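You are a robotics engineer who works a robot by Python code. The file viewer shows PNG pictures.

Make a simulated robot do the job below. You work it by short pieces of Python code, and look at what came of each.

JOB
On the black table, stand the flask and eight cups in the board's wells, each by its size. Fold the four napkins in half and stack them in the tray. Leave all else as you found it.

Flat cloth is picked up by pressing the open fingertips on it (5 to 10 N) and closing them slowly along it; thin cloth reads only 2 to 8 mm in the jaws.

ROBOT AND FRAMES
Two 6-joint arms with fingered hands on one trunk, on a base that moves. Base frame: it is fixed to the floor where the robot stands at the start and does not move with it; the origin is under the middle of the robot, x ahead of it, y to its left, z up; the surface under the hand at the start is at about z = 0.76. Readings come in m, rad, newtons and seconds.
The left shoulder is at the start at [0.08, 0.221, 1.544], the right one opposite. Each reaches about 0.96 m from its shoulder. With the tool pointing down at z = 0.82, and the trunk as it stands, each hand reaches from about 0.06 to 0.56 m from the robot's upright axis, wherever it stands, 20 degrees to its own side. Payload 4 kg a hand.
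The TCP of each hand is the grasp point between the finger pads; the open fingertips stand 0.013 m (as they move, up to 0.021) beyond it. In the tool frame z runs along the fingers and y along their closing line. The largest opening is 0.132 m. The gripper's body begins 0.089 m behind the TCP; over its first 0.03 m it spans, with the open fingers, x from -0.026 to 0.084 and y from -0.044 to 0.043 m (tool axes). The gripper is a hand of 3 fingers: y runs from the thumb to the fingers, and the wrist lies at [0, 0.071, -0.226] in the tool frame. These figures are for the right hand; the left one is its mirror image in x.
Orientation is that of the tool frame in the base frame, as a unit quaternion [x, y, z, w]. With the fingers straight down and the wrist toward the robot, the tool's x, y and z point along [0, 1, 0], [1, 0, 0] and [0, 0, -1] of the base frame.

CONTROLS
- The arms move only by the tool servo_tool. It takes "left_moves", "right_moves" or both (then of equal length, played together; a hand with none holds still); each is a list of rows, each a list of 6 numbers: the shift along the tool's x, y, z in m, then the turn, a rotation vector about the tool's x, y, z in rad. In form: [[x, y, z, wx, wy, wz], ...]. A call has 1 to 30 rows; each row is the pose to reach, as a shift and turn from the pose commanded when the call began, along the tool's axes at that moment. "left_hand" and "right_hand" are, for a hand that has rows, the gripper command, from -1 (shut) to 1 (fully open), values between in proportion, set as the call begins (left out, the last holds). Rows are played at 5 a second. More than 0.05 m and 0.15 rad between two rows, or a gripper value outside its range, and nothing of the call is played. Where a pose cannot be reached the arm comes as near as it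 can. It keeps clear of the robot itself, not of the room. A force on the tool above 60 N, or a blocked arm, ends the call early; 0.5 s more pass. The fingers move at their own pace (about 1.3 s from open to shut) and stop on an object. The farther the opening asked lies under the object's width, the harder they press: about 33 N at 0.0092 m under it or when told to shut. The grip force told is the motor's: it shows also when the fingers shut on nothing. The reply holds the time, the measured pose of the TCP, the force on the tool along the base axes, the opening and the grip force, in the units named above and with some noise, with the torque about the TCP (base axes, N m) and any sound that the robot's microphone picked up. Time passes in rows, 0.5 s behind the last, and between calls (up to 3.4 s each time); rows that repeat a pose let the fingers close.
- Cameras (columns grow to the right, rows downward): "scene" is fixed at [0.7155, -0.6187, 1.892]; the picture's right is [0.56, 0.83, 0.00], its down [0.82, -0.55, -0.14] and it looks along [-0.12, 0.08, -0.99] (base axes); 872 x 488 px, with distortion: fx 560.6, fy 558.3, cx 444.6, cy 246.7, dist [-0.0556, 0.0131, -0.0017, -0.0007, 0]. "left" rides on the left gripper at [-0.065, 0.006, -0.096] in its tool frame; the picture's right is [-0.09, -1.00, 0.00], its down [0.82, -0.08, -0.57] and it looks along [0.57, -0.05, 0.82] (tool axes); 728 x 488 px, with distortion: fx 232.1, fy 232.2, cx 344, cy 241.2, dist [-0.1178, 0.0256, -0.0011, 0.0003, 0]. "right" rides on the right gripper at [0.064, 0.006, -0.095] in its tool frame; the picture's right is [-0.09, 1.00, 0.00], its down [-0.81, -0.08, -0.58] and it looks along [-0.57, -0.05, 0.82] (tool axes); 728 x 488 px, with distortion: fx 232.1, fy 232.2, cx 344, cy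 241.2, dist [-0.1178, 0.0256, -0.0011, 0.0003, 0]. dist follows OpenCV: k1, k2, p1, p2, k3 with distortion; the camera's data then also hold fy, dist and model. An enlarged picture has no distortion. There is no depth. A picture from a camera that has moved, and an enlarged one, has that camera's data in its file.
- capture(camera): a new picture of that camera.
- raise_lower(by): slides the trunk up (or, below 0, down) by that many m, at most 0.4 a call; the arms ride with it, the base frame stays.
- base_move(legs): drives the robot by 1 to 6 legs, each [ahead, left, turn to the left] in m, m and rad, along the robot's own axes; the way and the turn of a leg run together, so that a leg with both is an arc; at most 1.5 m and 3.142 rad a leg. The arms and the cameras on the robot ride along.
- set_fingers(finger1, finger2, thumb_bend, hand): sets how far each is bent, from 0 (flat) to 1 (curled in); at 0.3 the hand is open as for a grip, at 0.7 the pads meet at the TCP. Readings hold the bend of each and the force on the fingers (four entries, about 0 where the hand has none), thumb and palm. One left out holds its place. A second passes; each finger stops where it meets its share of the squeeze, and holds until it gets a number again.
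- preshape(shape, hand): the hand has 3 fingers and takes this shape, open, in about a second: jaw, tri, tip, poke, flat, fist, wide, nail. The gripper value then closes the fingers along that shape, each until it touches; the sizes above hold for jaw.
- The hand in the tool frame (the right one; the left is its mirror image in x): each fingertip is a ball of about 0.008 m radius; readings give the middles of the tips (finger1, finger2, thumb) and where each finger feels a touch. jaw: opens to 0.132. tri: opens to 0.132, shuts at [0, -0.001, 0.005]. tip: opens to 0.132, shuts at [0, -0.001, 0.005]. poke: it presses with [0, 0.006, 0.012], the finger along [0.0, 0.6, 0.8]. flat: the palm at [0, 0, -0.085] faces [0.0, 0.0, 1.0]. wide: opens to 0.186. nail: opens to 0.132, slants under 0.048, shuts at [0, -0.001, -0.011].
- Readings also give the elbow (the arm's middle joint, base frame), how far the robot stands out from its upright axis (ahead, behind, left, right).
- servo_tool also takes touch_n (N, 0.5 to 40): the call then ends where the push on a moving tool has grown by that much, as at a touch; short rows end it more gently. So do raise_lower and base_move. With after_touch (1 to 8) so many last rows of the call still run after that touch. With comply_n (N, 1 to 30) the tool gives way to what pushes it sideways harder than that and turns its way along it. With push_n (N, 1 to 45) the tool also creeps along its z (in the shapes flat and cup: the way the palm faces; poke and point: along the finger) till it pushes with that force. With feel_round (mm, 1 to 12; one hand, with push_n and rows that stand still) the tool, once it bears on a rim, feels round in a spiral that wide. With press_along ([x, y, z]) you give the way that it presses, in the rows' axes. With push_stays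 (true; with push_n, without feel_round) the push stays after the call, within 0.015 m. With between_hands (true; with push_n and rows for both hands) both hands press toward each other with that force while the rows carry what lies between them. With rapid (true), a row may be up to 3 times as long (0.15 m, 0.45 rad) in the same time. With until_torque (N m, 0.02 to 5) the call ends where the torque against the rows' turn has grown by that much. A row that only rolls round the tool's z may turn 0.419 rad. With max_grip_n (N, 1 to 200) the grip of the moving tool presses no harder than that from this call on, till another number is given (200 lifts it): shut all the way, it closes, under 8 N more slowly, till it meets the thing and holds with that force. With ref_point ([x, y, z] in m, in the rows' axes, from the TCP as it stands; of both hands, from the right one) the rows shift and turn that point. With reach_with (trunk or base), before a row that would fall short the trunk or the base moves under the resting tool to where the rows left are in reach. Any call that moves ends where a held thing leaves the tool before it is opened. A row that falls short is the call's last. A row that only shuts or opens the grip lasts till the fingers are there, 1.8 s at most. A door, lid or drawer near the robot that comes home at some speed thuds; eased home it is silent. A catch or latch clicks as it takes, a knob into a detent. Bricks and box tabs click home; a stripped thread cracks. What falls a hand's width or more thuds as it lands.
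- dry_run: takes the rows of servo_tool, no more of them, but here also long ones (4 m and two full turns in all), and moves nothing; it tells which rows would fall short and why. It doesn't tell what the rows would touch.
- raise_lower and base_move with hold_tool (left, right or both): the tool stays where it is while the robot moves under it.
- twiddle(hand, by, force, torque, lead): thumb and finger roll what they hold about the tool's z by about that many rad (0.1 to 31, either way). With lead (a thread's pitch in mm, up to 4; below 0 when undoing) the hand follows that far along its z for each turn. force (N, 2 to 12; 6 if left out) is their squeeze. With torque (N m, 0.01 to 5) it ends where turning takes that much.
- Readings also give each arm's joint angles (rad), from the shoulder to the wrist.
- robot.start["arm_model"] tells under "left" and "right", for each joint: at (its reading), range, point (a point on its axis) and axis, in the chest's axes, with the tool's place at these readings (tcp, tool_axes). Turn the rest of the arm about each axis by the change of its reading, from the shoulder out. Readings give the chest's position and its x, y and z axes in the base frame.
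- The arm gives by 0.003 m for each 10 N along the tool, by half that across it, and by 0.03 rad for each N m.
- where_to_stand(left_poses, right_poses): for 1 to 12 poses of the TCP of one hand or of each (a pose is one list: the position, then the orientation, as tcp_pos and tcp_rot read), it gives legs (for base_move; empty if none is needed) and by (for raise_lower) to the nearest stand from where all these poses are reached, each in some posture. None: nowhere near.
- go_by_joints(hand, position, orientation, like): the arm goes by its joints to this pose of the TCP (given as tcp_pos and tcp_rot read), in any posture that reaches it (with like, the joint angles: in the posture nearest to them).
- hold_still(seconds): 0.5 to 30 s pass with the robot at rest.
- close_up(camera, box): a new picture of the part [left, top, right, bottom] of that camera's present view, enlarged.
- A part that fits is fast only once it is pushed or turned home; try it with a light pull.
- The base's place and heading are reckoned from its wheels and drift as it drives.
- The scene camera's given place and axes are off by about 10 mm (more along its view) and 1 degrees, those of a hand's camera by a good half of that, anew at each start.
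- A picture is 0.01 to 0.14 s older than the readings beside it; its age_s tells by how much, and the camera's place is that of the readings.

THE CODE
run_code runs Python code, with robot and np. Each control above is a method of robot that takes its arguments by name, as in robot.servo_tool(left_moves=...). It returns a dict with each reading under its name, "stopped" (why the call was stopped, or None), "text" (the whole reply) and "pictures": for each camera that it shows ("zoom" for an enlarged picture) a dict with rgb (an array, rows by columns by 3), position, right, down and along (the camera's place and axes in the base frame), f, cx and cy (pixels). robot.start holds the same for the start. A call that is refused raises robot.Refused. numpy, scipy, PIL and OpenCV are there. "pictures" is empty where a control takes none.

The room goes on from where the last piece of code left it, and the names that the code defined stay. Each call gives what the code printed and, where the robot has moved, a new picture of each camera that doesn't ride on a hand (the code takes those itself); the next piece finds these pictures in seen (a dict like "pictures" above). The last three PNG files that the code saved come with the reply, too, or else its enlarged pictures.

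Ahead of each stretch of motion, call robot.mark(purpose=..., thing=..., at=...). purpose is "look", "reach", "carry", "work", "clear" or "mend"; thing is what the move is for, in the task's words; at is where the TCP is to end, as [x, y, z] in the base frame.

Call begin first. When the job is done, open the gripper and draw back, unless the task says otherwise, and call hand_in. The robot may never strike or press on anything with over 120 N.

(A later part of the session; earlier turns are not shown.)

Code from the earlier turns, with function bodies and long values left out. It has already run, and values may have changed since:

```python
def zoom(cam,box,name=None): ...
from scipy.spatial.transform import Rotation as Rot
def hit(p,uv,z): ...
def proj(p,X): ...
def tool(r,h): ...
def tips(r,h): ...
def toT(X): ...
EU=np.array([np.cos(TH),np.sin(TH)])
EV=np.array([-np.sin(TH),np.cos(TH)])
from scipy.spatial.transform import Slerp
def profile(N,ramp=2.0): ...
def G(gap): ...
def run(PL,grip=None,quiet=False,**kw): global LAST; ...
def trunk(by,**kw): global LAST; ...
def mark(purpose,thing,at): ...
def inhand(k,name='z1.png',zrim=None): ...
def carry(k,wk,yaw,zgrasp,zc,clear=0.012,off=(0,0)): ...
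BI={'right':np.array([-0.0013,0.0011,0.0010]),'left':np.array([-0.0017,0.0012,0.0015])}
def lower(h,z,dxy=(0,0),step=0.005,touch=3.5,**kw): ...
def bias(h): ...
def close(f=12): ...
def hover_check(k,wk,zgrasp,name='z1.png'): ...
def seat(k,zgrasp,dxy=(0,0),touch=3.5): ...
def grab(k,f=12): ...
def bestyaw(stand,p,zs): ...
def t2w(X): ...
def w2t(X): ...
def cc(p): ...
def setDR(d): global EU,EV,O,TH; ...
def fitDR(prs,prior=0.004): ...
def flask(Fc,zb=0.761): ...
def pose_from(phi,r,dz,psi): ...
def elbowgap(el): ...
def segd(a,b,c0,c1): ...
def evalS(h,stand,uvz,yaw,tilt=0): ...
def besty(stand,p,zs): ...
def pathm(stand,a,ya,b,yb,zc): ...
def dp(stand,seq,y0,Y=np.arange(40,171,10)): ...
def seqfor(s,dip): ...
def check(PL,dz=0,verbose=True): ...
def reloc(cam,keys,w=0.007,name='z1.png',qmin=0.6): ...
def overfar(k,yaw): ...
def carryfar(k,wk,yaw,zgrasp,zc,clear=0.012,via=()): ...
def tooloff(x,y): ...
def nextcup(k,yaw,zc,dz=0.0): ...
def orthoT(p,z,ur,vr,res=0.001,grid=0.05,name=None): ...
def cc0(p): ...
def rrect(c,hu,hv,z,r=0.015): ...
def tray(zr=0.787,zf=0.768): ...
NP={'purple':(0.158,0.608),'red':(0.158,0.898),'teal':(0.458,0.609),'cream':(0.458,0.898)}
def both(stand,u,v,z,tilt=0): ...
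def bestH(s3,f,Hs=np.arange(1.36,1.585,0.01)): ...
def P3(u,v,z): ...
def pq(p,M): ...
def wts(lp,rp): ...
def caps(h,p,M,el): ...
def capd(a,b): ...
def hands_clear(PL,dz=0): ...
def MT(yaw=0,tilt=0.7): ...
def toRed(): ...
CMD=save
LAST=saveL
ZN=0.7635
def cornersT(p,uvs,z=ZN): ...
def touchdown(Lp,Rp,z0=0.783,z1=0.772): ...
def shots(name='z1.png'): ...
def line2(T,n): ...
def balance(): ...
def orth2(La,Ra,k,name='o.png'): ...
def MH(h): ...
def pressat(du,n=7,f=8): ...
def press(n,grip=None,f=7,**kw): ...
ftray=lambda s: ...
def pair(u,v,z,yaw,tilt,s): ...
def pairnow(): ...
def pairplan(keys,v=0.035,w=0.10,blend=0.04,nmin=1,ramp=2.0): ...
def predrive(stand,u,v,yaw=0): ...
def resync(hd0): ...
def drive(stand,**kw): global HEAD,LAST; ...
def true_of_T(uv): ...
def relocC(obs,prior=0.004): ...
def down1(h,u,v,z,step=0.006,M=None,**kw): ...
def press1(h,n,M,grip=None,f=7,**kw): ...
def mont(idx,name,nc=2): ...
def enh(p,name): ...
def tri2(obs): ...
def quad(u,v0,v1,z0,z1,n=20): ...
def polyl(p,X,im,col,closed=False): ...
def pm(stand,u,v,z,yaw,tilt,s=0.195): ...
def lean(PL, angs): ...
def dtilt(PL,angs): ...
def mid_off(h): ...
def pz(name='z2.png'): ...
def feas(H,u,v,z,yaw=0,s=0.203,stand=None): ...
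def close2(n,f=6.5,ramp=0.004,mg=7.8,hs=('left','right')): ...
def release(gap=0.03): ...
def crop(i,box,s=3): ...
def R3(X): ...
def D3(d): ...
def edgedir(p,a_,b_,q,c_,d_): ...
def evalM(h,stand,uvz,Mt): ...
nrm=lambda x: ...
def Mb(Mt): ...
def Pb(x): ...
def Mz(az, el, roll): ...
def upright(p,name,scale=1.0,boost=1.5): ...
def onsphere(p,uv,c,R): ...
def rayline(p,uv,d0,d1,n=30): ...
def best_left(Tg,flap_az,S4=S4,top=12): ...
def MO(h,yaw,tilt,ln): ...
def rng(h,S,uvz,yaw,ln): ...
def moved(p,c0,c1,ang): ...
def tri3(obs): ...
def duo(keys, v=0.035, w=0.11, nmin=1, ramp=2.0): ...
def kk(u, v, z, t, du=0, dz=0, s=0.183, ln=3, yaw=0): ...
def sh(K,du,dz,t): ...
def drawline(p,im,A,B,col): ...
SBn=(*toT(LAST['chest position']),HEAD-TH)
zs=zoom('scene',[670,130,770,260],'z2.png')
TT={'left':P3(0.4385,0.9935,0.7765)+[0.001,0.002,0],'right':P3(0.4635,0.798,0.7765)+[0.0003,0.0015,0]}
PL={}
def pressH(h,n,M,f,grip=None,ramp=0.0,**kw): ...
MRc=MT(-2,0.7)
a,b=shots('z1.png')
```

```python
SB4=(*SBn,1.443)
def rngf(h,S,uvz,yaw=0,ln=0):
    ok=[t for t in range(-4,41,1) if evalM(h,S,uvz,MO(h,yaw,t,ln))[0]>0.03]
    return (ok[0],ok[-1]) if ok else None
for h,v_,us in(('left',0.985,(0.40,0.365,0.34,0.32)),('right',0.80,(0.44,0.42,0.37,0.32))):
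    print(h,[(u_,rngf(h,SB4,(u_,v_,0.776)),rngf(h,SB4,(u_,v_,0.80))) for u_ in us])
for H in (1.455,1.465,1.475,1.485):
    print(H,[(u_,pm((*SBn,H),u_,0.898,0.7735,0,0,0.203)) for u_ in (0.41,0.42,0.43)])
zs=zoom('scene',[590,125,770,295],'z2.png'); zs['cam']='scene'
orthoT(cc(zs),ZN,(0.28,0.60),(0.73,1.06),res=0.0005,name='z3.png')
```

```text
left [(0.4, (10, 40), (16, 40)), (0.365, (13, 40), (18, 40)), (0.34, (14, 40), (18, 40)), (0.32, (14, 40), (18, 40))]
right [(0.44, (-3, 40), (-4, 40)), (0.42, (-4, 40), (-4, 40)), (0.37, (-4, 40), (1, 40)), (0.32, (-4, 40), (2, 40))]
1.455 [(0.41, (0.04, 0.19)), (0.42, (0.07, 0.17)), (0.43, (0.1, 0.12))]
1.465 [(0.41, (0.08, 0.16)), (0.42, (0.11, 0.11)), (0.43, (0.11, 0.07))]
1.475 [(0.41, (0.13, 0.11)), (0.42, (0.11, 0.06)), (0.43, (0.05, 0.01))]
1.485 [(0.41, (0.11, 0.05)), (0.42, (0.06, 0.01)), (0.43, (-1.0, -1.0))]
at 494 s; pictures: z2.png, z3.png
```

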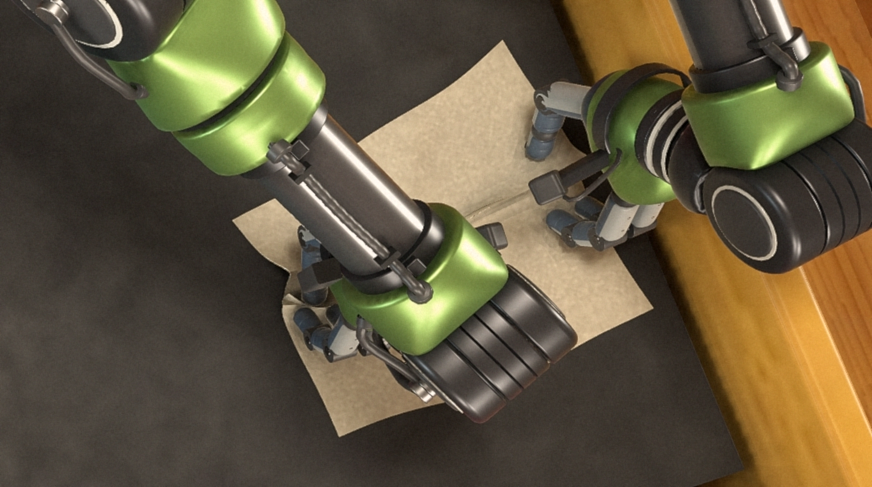

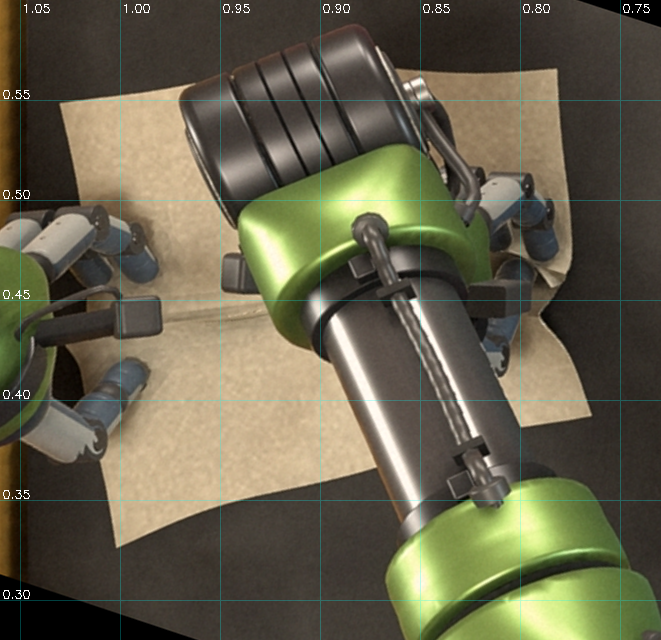

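```python
def thumb_tcp(h,uv,t,yth,zc=0.7712):
    M=MO(h,0,t,0); return np.array([uv[0],uv[1],zc])-M@np.array([0,yth,0.0038])
tl=thumb_tcp('left',(0.372,0.978),17,-0.0265); tr=thumb_tcp('right',(0.422,0.796),12,-0.0195); print(tl,tr)
L0=[*R3(CMD['left'][0]),5,0.2,0]; R0=[*R3(CMD['right'][0]),-2,0.8,0]
keys=[L0+R0,
 [L0[0],L0[1],0.779,5,3,0, R0[0],R0[1],0.779,-2,2,0],
 [L0[0]-0.003,L0[1],0.796,4,11,0, R0[0]-0.001,R0[1],0.796,-2,6,0],
 [tl[0]+0.012,tl[1]+0.004,0.80,1,18,0, tr[0]+0.006,tr[1],0.799,0,11,0],
 [*tl[:2],tl[2]+0.002,0,17,0,*tr[:2],tr[2]+0.002,0,12,0]]
PL=duo(keys,v=0.014,w=0.08)
PL={h:[(CMD[h][0]+[0,0,0.001],CMD[h][1])]+PL[h] for h in PL}
if check(PL) and hands_clear(PL):
    mark('mend','cream napkin, draw it flat',Pb(tl))
    run(PL,grip={'right':G(0.022)})
    print(toT(tips(LAST,'left')),tips(LAST,'left')[:,2],toT(tips(LAST,'right')),tips(LAST,'right')[:,2])
    a,b=shots('z1.png'); NP['cream']=(0.44,0.898); orth2(a,b,'cream','z3.png')
```

```text
[0.3962 0.978  0.7826] [0.4403 0.796  0.779 ]
spacing [0.197 0.197 0.197 0.196 0.192 0.189 0.187 0.187]
left rows 9 margins [1.83 1.29 0.66 2.79 0.02 2.81] dmax 0.700 dq 0.17 elbowgap 0.184 flask 0.466
right rows 9 margins [1.39 1.42 0.3  2.47 0.17 2.3 ] dmax 0.720 dq 0.19 elbowgap 0.228 flask 0.192
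hand-hand 0.027  hand-flask 0.198  zmin 0.774 vmax 0.996
t=496.6 stop=None chest z 1.443
 left p=[ 0.7488 -0.0107  0.7833] err(mm)=[-1.8 -2.3 -1.3] rot=[-0.002  0.    -0.   ] F=[-2.9, 1.7, 0.7] gap=0.0350 grip=0.1
 right p=[ 0.7396 -0.1983  0.7815] err(mm)=[-2.2 -2.9  0.5] rot=[-0.    -0.001 -0.001] F=[0.8, 1.9, 3.9] gap=0.0218 grip=0.0
  >> left joints allow a turn about the tool's z of: [2.793, -3.142] | right joints allow a turn about the tool's z of: [2.269, -3.84]
[[0.4224 0.9636]
 [0.4219 0.987 ]
 [0.3707 0.9752]] [0.7856 0.7856 0.7708] [[0.4587 0.8047]
 [0.4586 0.7802]
 [0.4199 0.7931]] [0.7797 0.781  0.7732]
at 497 s; pictures: scene, z1.png, z3.png
```

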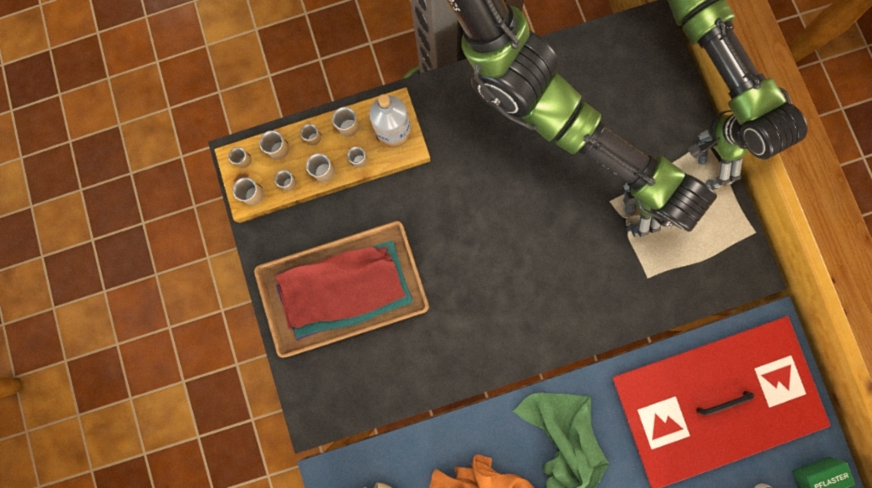

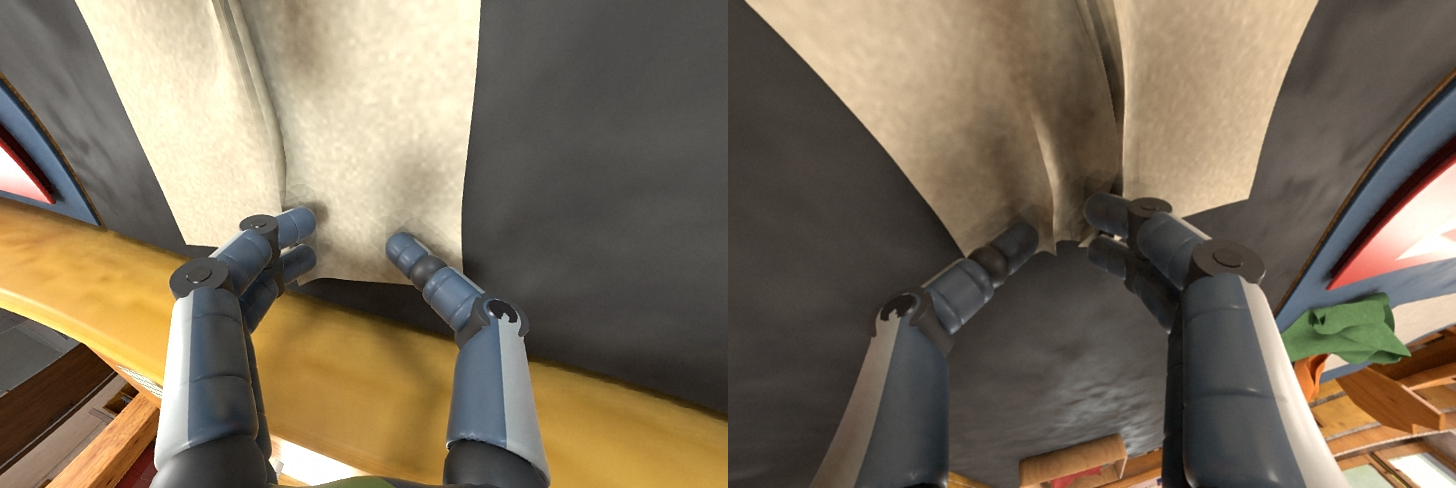

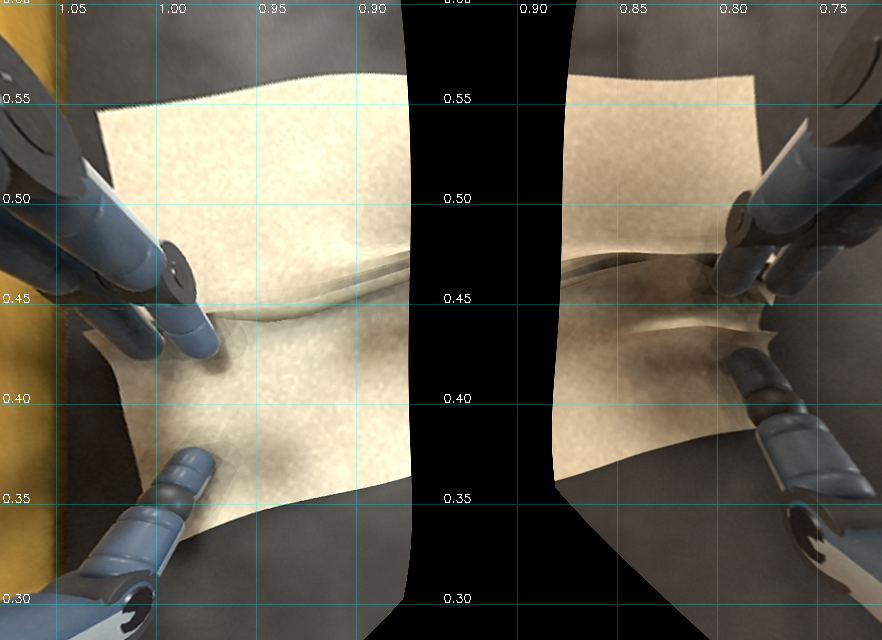

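```python
n=11; f=profile(n,2.0)[0]
dl=np.r_[-0.05*EU+0.007*EV,0]; dr=np.r_[-0.104*EU+0.004*EV,0]
PL={'left':[(CMD['left'][0]+dl*x,CMD['left'][1]) for x in np.r_[0,0,0,0,profile(n-3,2.0)[0]]],'right':[(CMD['right'][0]+dr*x-[0,0,0.002*min(1,(i+1)/2)],CMD['right'][1]) for i,x in enumerate(np.r_[0,f])]}
print(len(PL['left']),len(PL['right']))
if check(PL) and hands_clear(PL):
    mark('mend','cream napkin, draw it flat',PL['left'][-1][0])
    run(PL,push_n=4.5)
    print(toT(tips(LAST,'left')),tips(LAST,'left')[:,2],toT(tips(LAST,'right')),tips(LAST,'right')[:,2])
    a,b=shots('z1.png'); NP['cream']=(0.42,0.898); orth2(a,b,'cream','z3.png')
```

```text
12 12
left rows 12 margins [1.83 1.16 1.03 2.77 0.07 2.77] dmax 0.602 dq 0.03 elbowgap 0.144 flask 0.464
right rows 12 margins [1.23 1.32 0.96 2.49 0.19 2.13] dmax 0.667 dq 0.04 elbowgap 0.155 flask 0.126
hand-hand 0.012  hand-flask 0.134  zmin 0.779 vmax 0.985
at 497 s; pictures: scene
```

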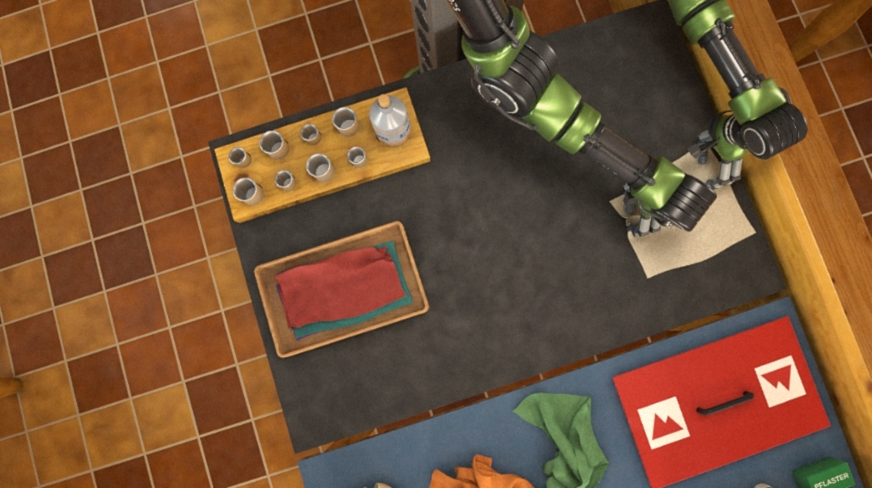

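```python
dl=np.r_[-0.05*EU+0.008*EV,0]; dr=np.r_[-0.104*EU-0.001*EV,0]
PL={'left':[(CMD['left'][0]+dl*x,CMD['left'][1]) for x in np.r_[0,0,0,0,profile(n-3,2.0)[0]]],'right':[(CMD['right'][0]+dr*x-[0,0,0.002*min(1,(i+1)/2)],CMD['right'][1]) for i,x in enumerate(np.r_[0,f])]}
if check(PL) and hands_clear(PL):
    mark('mend','cream napkin, draw it flat',PL['left'][-1][0])
    run(PL,push_n=4.5)
    print(toT(tips(LAST,'left')),tips(LAST,'left')[:,2],toT(tips(LAST,'right')),tips(LAST,'right')[:,2])
    a,b=shots('z1.png'); NP['cream']=(0.42,0.898); orth2(a,b,'cream','z3.png')
```

```text
left rows 12 margins [1.83 1.16 1.03 2.77 0.07 2.77] dmax 0.602 dq 0.03 elbowgap 0.144 flask 0.465
right rows 12 margins [1.24 1.31 0.96 2.49 0.19 2.13] dmax 0.667 dq 0.04 elbowgap 0.153 flask 0.123
hand-hand 0.014  hand-flask 0.131  zmin 0.779 vmax 0.986
at 497 s; pictures: scene
```

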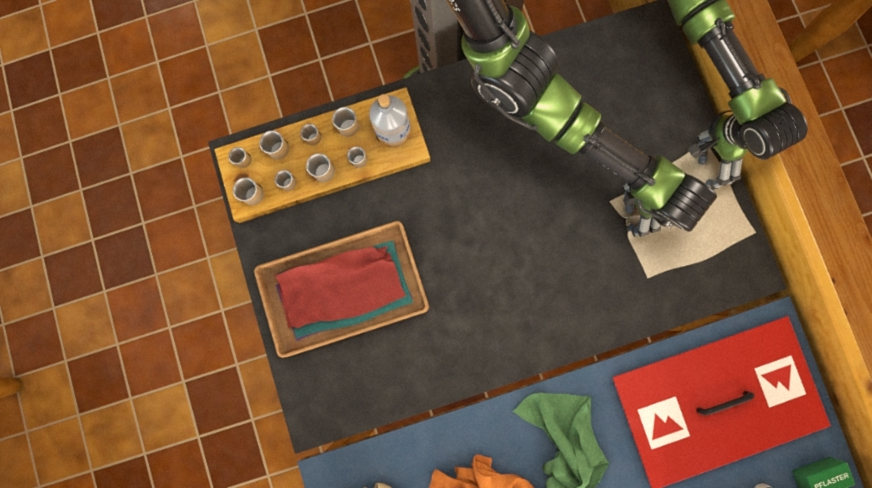

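```python
PL['right']=[(p,Mb(MO('right',0,12,3*min(1,(i+1)/4)))) for i,(p,M) in enumerate(PL['right'])]
if check(PL) and hands_clear(PL):
    mark('mend','cream napkin, draw it flat',PL['left'][-1][0])
    run(PL,push_n=4.5)
    print(toT(tips(LAST,'left')),tips(LAST,'left')[:,2],toT(tips(LAST,'right')),tips(LAST,'right')[:,2])
    a,b=shots('z1.png'); NP['cream']=(0.42,0.898); orth2(a,b,'cream','z3.png')
```

```text
left rows 12 margins [1.83 1.16 1.03 2.77 0.07 2.77] dmax 0.602 dq 0.03 elbowgap 0.144 flask 0.465
right rows 12 margins [1.26 1.29 0.97 2.47 0.21 2.18] dmax 0.666 dq 0.05 elbowgap 0.149 flask 0.115
hand-hand 0.019  hand-flask 0.123  zmin 0.779 vmax 0.986
t=499.6 stop=None chest z 1.443
 left p=[0.713  0.0073 0.7791] err(mm)=[0. 0. 0.] rot=[ 0.005 -0.013 -0.003] F=[7.7, -4.5, 14.0] gap=0.0334 grip=0.1
 right p=[ 0.6453 -0.1706  0.7775] err(mm)=[0. 0. 0.] rot=[ 0.008 -0.003 -0.006] F=[9.7, -1.0, 16.1] gap=0.0210 grip=0.1
  >> left joints allow a turn about the tool's z of: [2.618, -3.142] | right joints allow a turn about the tool's z of: [2.094, -4.014]
[[0.3829 0.9707]
 [0.3825 0.9941]
 [0.3374 0.9825]] [0.7815 0.7818 0.7713] [[0.3603 0.805 ]
 [0.3604 0.7805]
 [0.3254 0.793 ]] [0.7764 0.7763 0.771 ]
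at 500 s; pictures: scene, z1.png, z3.png
```

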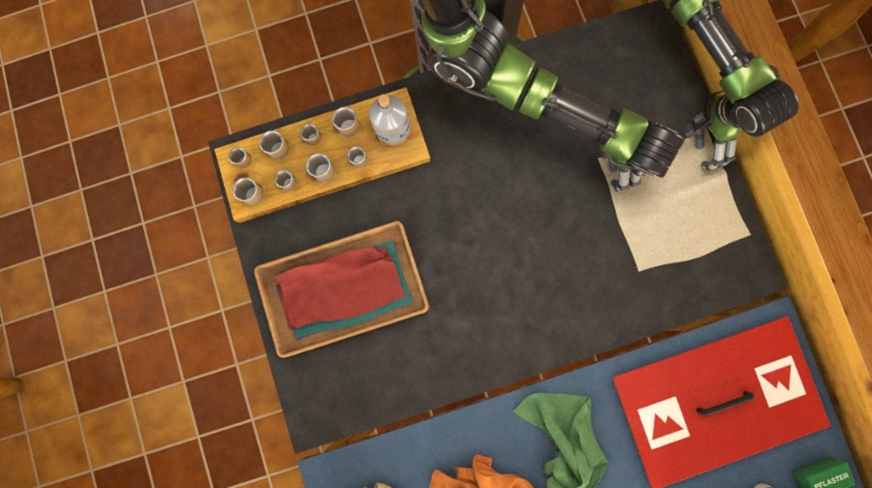

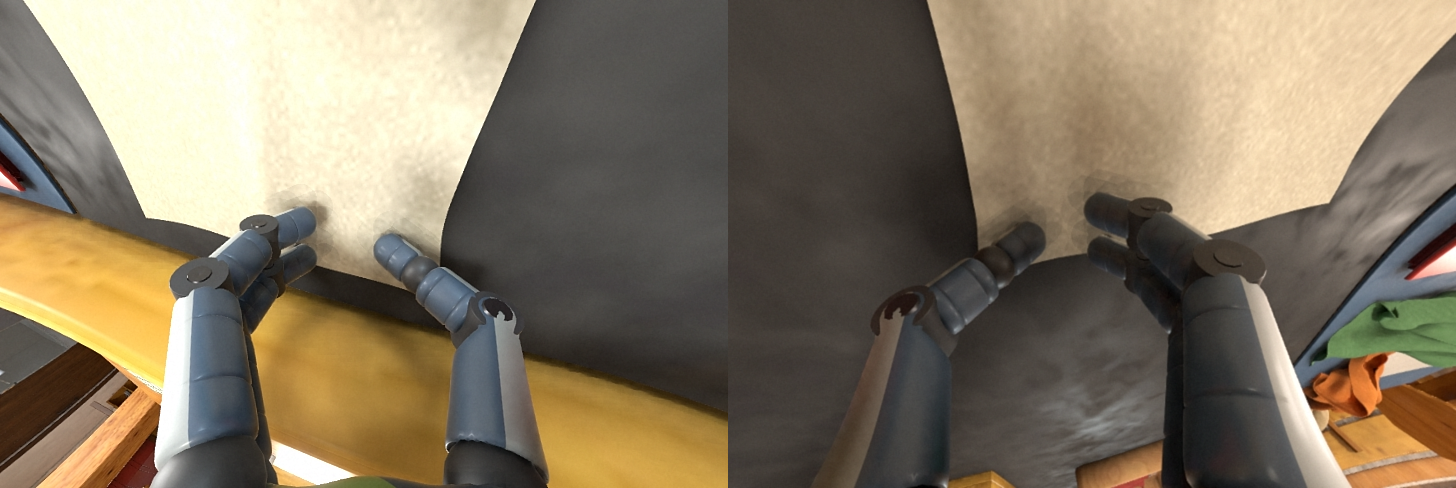

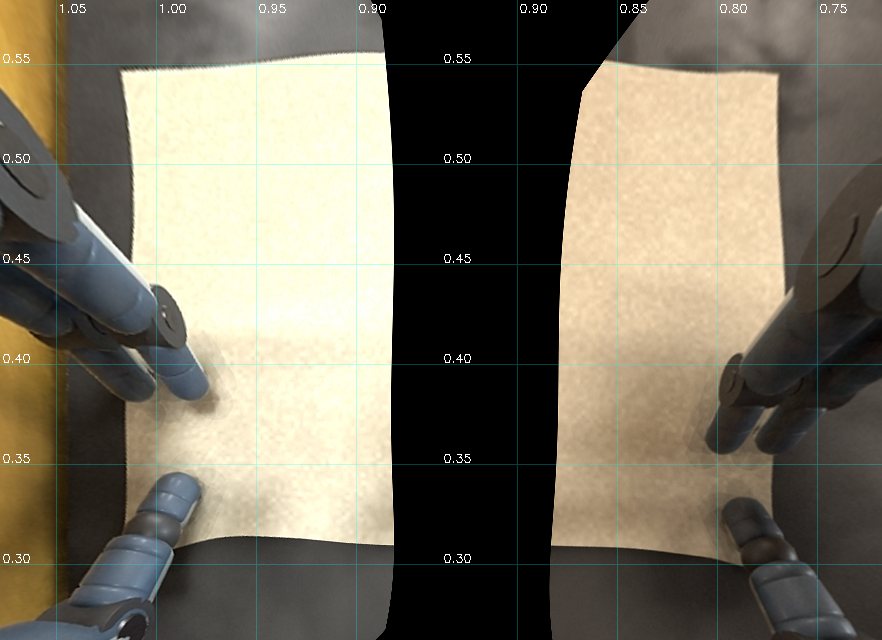

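```python
mark('reach','cream napkin',P3(0.423,0.99,0.785))
trunk(0.024)
for h in CMD: CMD[h]=(tool(LAST,h)[0]-BI[h],CMD[h][1])
print(R3(tool(LAST,'left')[0]),R3(tool(LAST,'right')[0]))
keys=[[*R3(CMD['left'][0]),0,17,0,*R3(CMD['right'][0]),0,12,3],[0.40,0.988,0.80,0,9,0, 0.395,0.795,0.80,0,6,1],[0.424,0.9905,0.789,0,2,0, 0.423,0.7945,0.788,0,2,0]]
PL=duo(keys,v=0.022,w=0.09)
if check(PL) and hands_clear(PL):
    run(PL,grip={'left':G(0.039),'right':G(0.039)})
    a,b=shots('z1.png'); orth2(a,b,'cream','z3.png')
```

```text
t=500.7 stop=None chest z 1.467
 left p=[0.7073 0.0099 0.7961] err(mm)=[-5.7  2.6 -6.8] rot=[ 0.005 -0.002 -0.   ] F=[-1.5, 0.3, -2.4] gap=0.0388 grip=0.1
 right p=[ 0.6417 -0.1707  0.795 ] err(mm)=[-3.6 -0.1 -6.3] rot=[ 0.005  0.004 -0.003] F=[0.8, 1.8, 1.4] gap=0.0236 grip=0.1
[0.3496 0.9834 0.7961] [0.3373 0.7916 0.795 ]
spacing [0.192 0.192 0.192 0.194 0.195 0.196]
left rows 6 margins [1.83 1.19 0.79 2.75 0.03 2.78] dmax 0.687 dq 0.20 elbowgap 0.154 flask 0.471
right rows 6 margins [1.28 1.31 0.71 2.46 0.16 2.2 ] dmax 0.695 dq 0.17 elbowgap 0.155 flask 0.136
hand-hand 0.023  hand-flask 0.145  zmin 0.788 vmax 0.991
t=503.2 stop=None chest z 1.467
 left p=[ 0.7816 -0.0044  0.7883] err(mm)=[ 0.9 -0.2 -0.7] rot=[ 0.005 -0.    -0.002] F=[-1.4, 0.8, -1.8] gap=0.0395 grip=0.0
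 right p=[ 0.7266 -0.1914  0.7864] err(mm)=[ 1.8  0.6 -1.6] rot=[ 0.006 -0.004  0.003] F=[-0.1, 1.4, 1.8] gap=0.0386 grip=0.2
  >> left joints allow a turn about the tool's z of: [2.793, -3.142] | right joints allow a turn about the tool's z of: [2.269, -3.84]
at 503 s; pictures: scene, z1.png, z3.png
```

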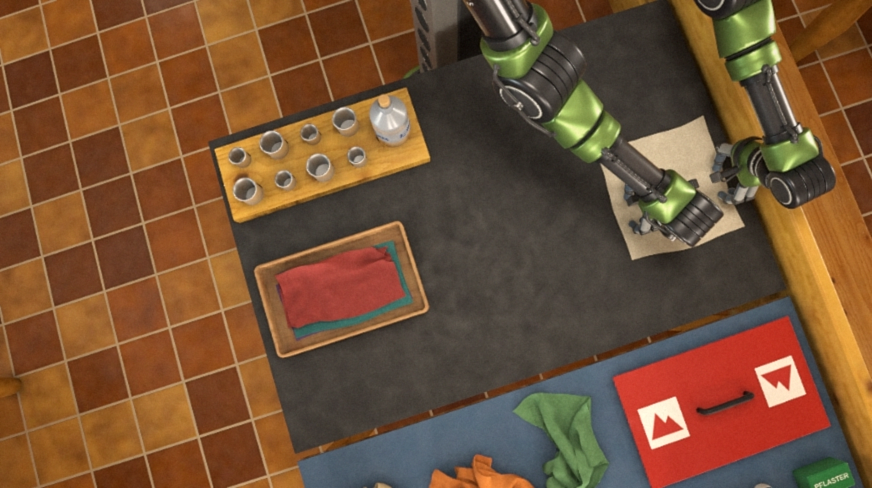

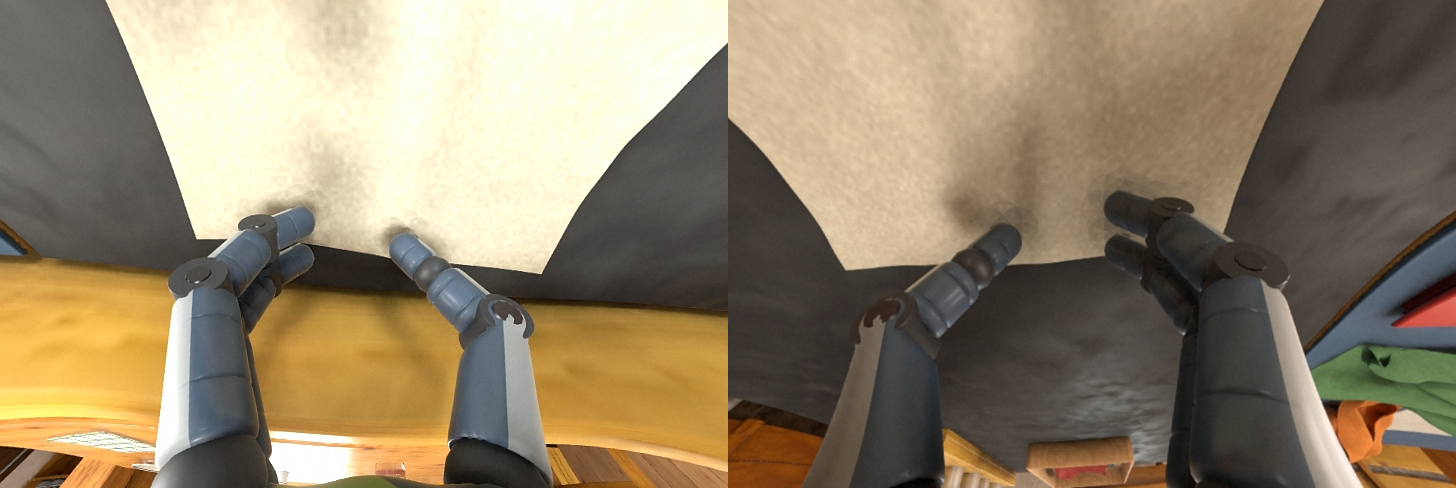

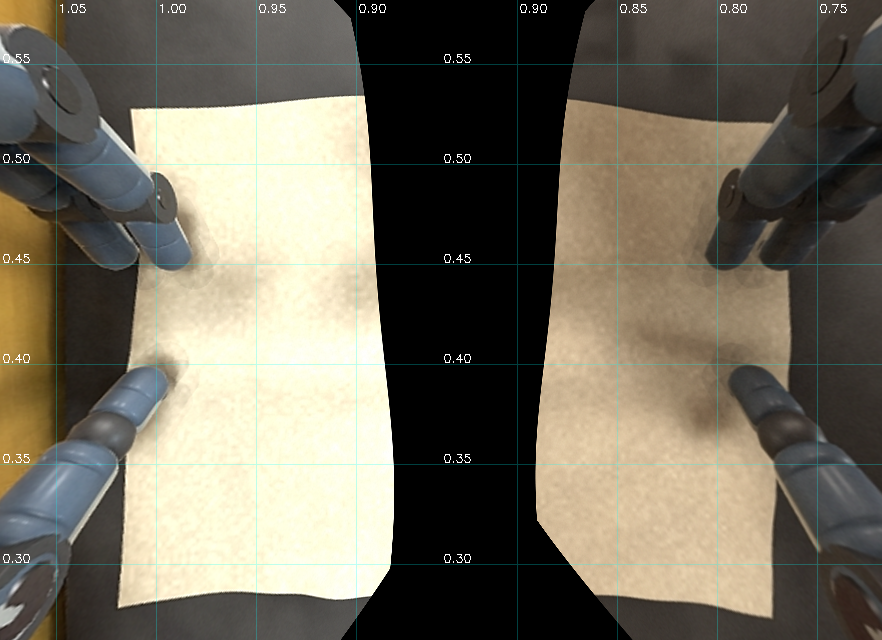

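```python
print(cornersT(a,[(196,238),(542,274)]),cornersT(b,[(118,270)]))
zs=zoom('scene',[590,105,770,275]); zs['cam']='scene'; print(cornersT(zs,[tuple(proj(cc(zs),P3(0.522,0.770,ZN))),tuple(proj(cc(zs),P3(0.528,1.012,ZN)))]))
YAW=-1.5; TILT={'left':0.0,'right':0.6}
T0={h:(np.array(LAST[h+'_wrist_force']),np.array(LAST[h+'_torque'])) for h in('left','right')}
TT={'left':P3(0.4022,0.9878,0.7765),'right':P3(0.3972,0.7895,0.7775)}
PL={}
for h in TT:
    p0,M0=CMD[h]; p1=TT[h]-BI[h]; sl=Slerp([0,1],Rot.from_matrix([M0,MH(h)]))
    PL[h]=[(p0+(p1-p0)*[f_,f_,g],sl(r_).as_matrix()) for f_,g,r_ in ((0.35,0.1,0.2),(0.8,0.35,0.5),(1,0.7,0.85),(1,1,1))]
if check(PL) and hands_clear(PL):
    mark('reach','cream napkin',TT['left'])
    run(PL)
    press(4,f=5.5); balance(); print(toT(tips(LAST,'left')),toT(tips(LAST,'right')))
    pz()
```

```text
[[0.5276 1.0129]
 [0.2783 1.0193]] [[0.2734 0.7727]]
[[0.522  0.77  ]
 [0.5286 1.0133]]
left rows 4 margins [1.82 1.56 0.82 2.73 0.03 2.8 ] dmax 0.684 dq 0.03 elbowgap 0.270 flask 0.498
right rows 4 margins [1.4  1.58 0.77 2.43 0.19 2.31] dmax 0.689 dq 0.05 elbowgap 0.237 flask 0.216
hand-hand 0.025  hand-flask 0.224  zmin 0.777 vmax 0.990
t=504.4 stop=None chest z 1.467
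 left p=[ 0.7597 -0.0005  0.7769] err(mm)=[ 1.1 -0.4 -0.6] rot=[ 0.001 -0.004  0.004] F=[-1.3, 0.8, -1.9] gap=0.0395 grip=0.0
 right p=[ 0.6999 -0.1888  0.7768] err(mm)=[ 1.8  0.4 -1.5] rot=[ 0.001 -0.004 -0.002] F=[0.6, 1.8, 1.9] gap=0.0386 grip=0.1
  >> left joints allow a turn about the tool's z of: [2.793, -3.142] | right joints allow a turn about the tool's z of: [2.269, -3.84]
t=505.8 stop=None chest z 1.467
 left p=[ 0.7598 -0.0006  0.7747] err(mm)=[0. 0. 0.] rot=[ 0.002 -0.003  0.004] F=[-2.6, 1.3, 6.7] gap=0.0402 grip=0.0
 right p=[ 0.6993 -0.1889  0.775 ] err(mm)=[0. 0. 0.] rot=[ 0.002 -0.006 -0.002] F=[0.8, 1.9, 3.6] gap=0.0393 grip=0.0
  >> left joints allow a turn about the tool's z of: [2.793, -3.142] | right joints allow a turn about the tool's z of: [2.269, -3.84]
left [[-0.0123, 0.0268, 0.0048], [0.0118, 0.0271, 0.0045], [0.0, -0.0292, 0.004]] [0.0, 0.0, 0.0, 0.0, 0.0, 0.1]
right [[0.012, 0.0286, 0.0048], [-0.012, 0.027, 0.005], [0.0001, -0.0292, 0.0034]] [0.1, 0.0, 0.0, 0.0, 0.7, 0.1]
left Fz 8.5  centre of push x 0.0086 y -0.0169  tilt 0.14 roll 0.18 z 0.7747
right Fz 1.8  centre of push x -0.0138 y -0.0674  tilt 0.87 roll 0.22 z 0.7750
[[0.4294 0.9752]
 [0.4303 0.9992]
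 [0.3737 0.9887]] [[0.4267 0.8015]
 [0.4244 0.7776]
 [0.3685 0.7913]]
at 506 s; pictures: scene, z2.png
```

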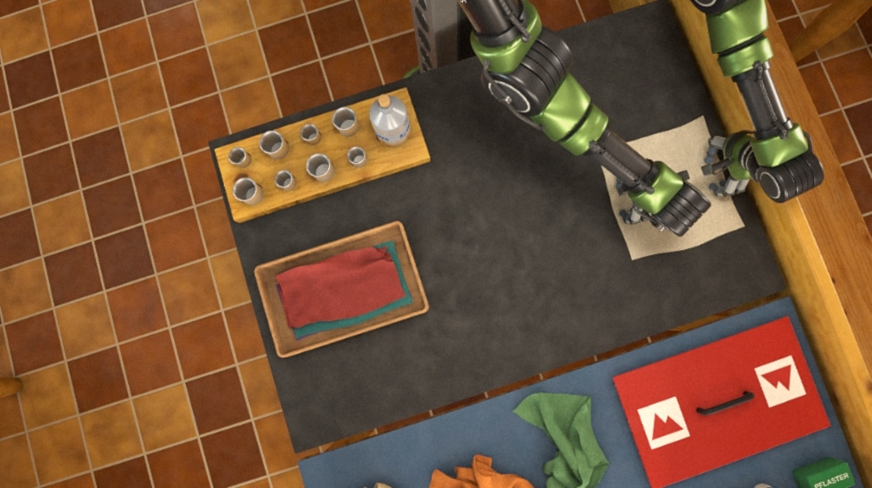

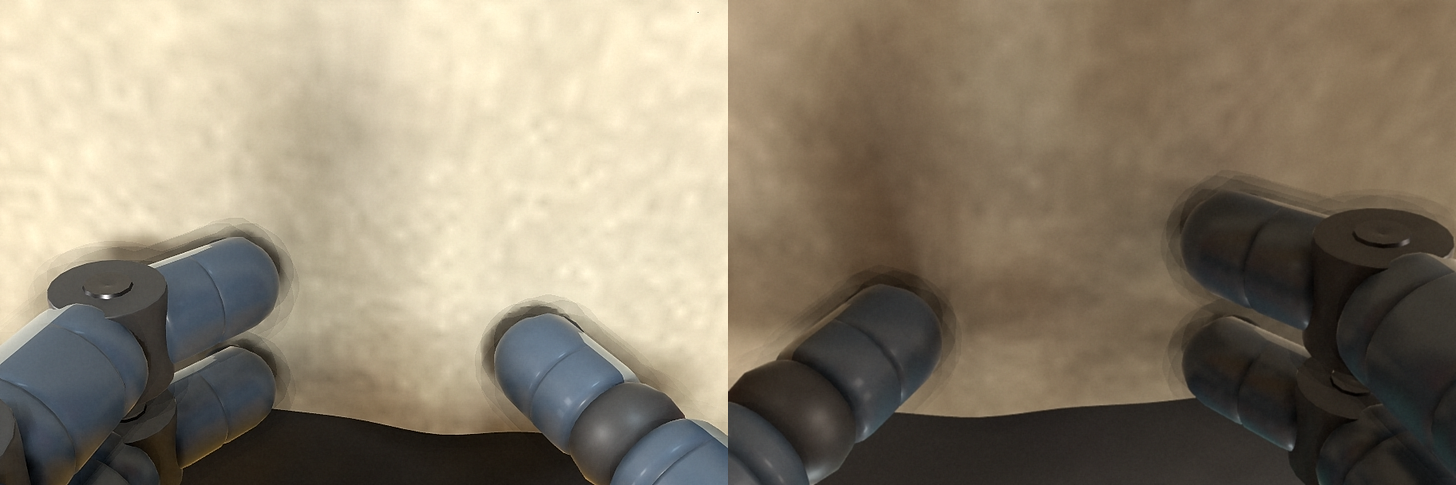

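```python
TILT={'left':-0.2,'right':0.35}
PL={}
for h,du in(('left',0.002),('right',0.001)):
    p0=CMD[h][0].copy(); d=np.r_[EU*du,0]
    PL[h]=[(np.array([*(p0+d*f_)[:2],z_+(0.001 if h=='right' else 0)]),MH(h)) for f_,z_ in ((0,0.779),(0.5,0.7805),(1,0.7805))]
run(PL)
run({h:[CMD[h],(CMD[h][0]-[0,0,0.002],MH(h)),(CMD[h][0]-[0,0,0.0035],MH(h))] for h in PL},grip={'left':G(0.0295),'right':G(0.0295)})
press(4,f=5.5); balance(); print(toT(tips(LAST,'left')),toT(tips(LAST,'right')))
pz(); a,b=shots('z1.png'); orth2(a,b,'cream','z3.png')
```

```text
t=507.7 stop=None chest z 1.467
 left p=[ 0.7599 -0.0013  0.7792] err(mm)=[-0.6 -0.6 -1.3] rot=[ 0.001 -0.002  0.004] F=[-1.4, 0.5, -2.3] gap=0.0396 grip=0.1
 right p=[ 0.7007 -0.1887  0.7822] err(mm)=[1.6 0.7 0.7] rot=[ 0.005  0.001 -0.003] F=[0.5, 1.5, 1.3] gap=0.0395 grip=0.0
  >> left joints allow a turn about the tool's z of: [2.793, -3.142] | right joints allow a turn about the tool's z of: [2.269, -3.84]
t=509.0 stop=None chest z 1.467
 left p=[ 0.7599 -0.0013  0.776 ] err(mm)=[-0.6 -0.6 -1. ] rot=[ 0.001 -0.002  0.004] F=[-1.4, 0.4, -1.5] gap=0.0303 grip=0.0
 right p=[ 0.7007 -0.1893  0.7787] err(mm)=[1.6 0.1 0.7] rot=[ 0.005 -0.002 -0.003] F=[0.5, 1.6, 1.2] gap=0.0299 grip=0.0
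  >> left joints allow a turn about the tool's z of: [2.793, -3.142] | right joints allow a turn about the tool's z of: [2.269, -3.84]
t=510.4 stop=None chest z 1.467
 left p=[ 0.7609 -0.0015  0.7745] err(mm)=[0. 0. 0.] rot=[ 0.    -0.005  0.004] F=[-2.4, 0.9, 6.7] gap=0.0304 grip=0.0
 right p=[ 0.7002 -0.1896  0.7755] err(mm)=[0. 0. 0.] rot=[ 0.005 -0.002 -0.003] F=[0.9, 2.0, 1.6] gap=0.0299 grip=0.1
  >> left joints allow a turn about the tool's z of: [2.793, -3.142] | right joints allow a turn about the tool's z of: [2.269, -3.84]
left [[-0.0121, 0.0223, 0.0053], [0.0126, 0.021, 0.0053], [0.0002, -0.0237, 0.004]] [0.1, 0.0, 0.0, 0.0, 1.5, 0.1]
right [[0.0123, 0.0216, 0.0054], [-0.0117, 0.0228, 0.0054], [0.0004, -0.024, 0.0038]] [0.0, 0.0, 0.0, 0.1, 0.0, 0.1]
left Fz 8.5  centre of push x 0.0031 y 0.0142  tilt 0.07 roll 0.09 z 0.7745
right Fz -0.2  centre of push x 0.6381 y 0.6111  tilt 0.36 roll 0.30 z 0.7755
[[0.4262 0.9749]
 [0.4255 0.9996]
 [0.3805 0.9882]] [[0.4207 0.8016]
 [0.4212 0.7776]
 [0.3748 0.791 ]]
at 510 s; pictures: scene, z2.png, z1.png, z3.png
```

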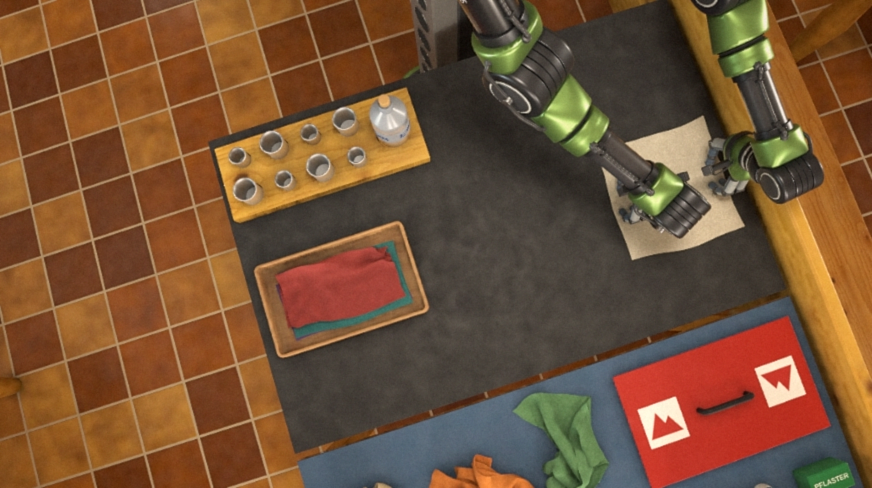

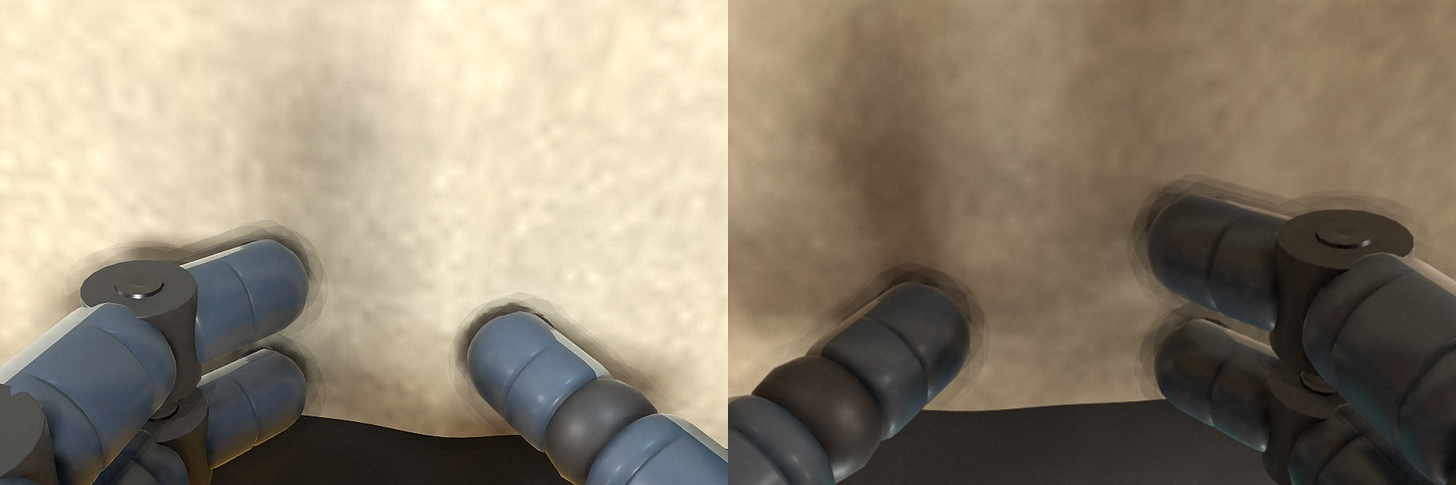

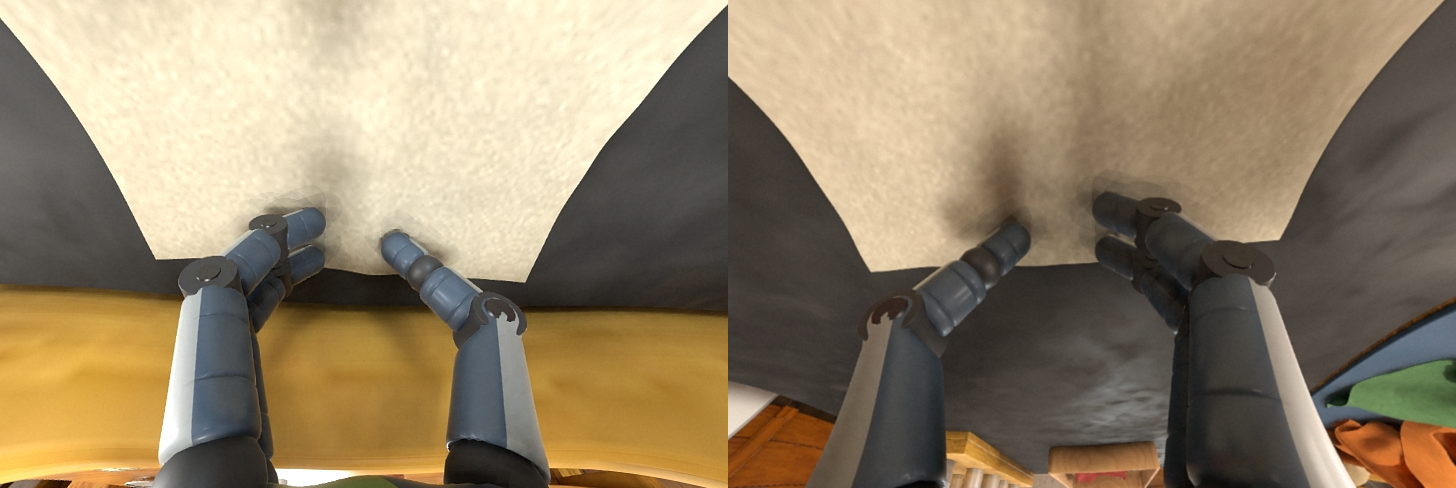

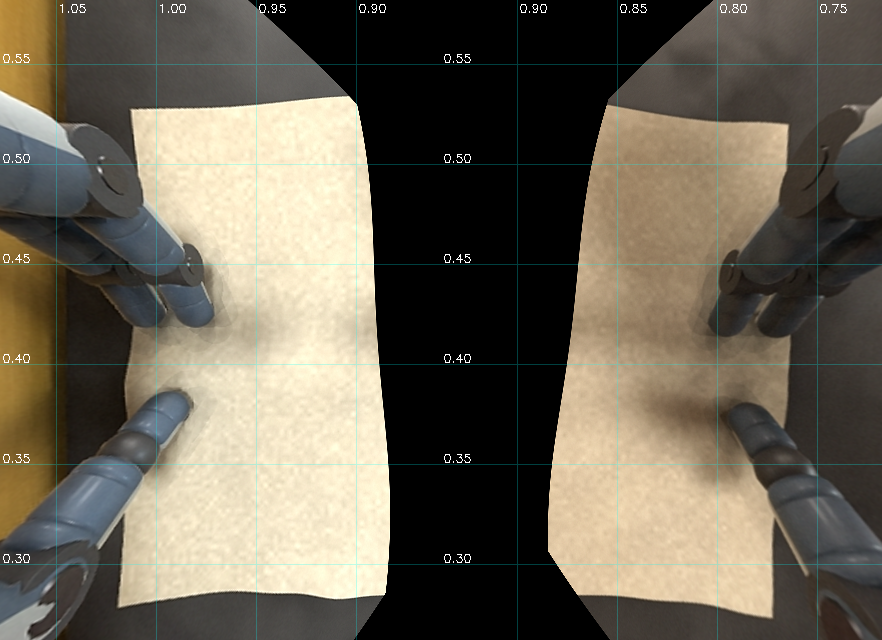

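```python
pressH('right',5,MT(YAW,0.45),7.2); bal=balance()
if abs(bal['right'])<0.012 and LAST['right_wrist_force'][2]>5:
    mark('work','cream napkin',TT['right'])
    pressH('right',13,MT(YAW,0.5),6.9,grip=-1,ramp=0.002,max_grip_n=7.8)
    pz(); a,b=shots('z1.png'); orth2(a,b,'cream','z3.png')
```

```text
t=512.0 stop=None chest z 1.467
 right p=[ 0.7002 -0.1894  0.775 ] err(mm)=[0. 0. 0.] rot=[ 0.006  0.003 -0.003] F=[0.4, 1.1, 6.2] gap=0.0303 grip=0.1
  >> right joints allow a turn about the tool's z of: [2.269, -3.84]
right [[0.0123, 0.0216, 0.0054], [-0.0117, 0.0228, 0.0054], [0.0004, -0.024, 0.0038]]
left Fz 8.8  centre of push x 0.0005 y 0.0201  tilt 0.14 roll 0.18 z 0.7746
right Fz 4.4  centre of push x -0.0354 y -0.0236  tilt 0.20 roll 0.28 z 0.7750
at 512 s; pictures: scene
```

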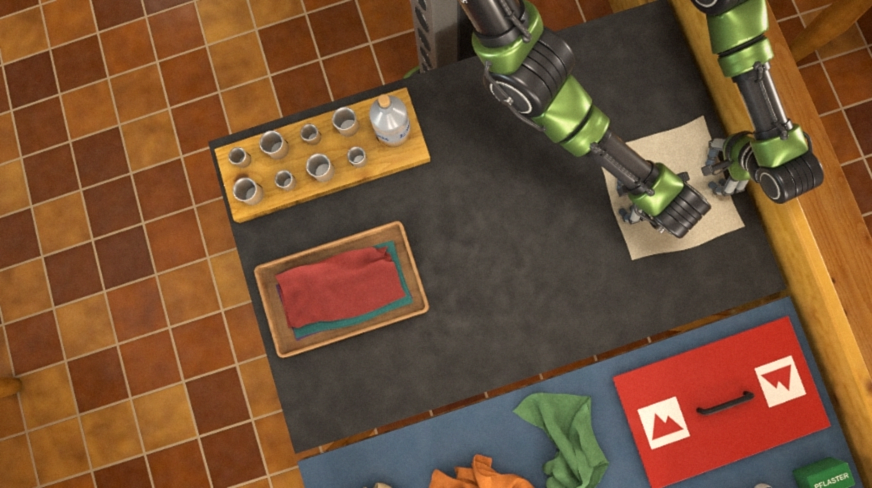

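```python
mark('work','cream napkin',TT['right'])
pressH('right',13,MT(YAW,0.5),7.2,grip=-1,ramp=0.002,max_grip_n=7.8)
pz(); a,b=shots('z1.png'); orth2(a,b,'cream','z3.png')
```

```text
t=515.2 stop=None chest z 1.467
 right p=[ 0.7001 -0.1892  0.7725] err(mm)=[0. 0. 0.] rot=[ 0.003 -0.002 -0.   ] F=[0.5, 2.7, 5.7] gap=0.0033 grip=8.0
  >> right joints allow a turn about the tool's z of: [2.269, -3.84]
right [[0.012, -0.003, 0.0028], [-0.0121, -0.002, 0.003], [-0.0001, -0.012, 0.0015]]
at 515 s; pictures: scene, z2.png, z1.png, z3.png
```

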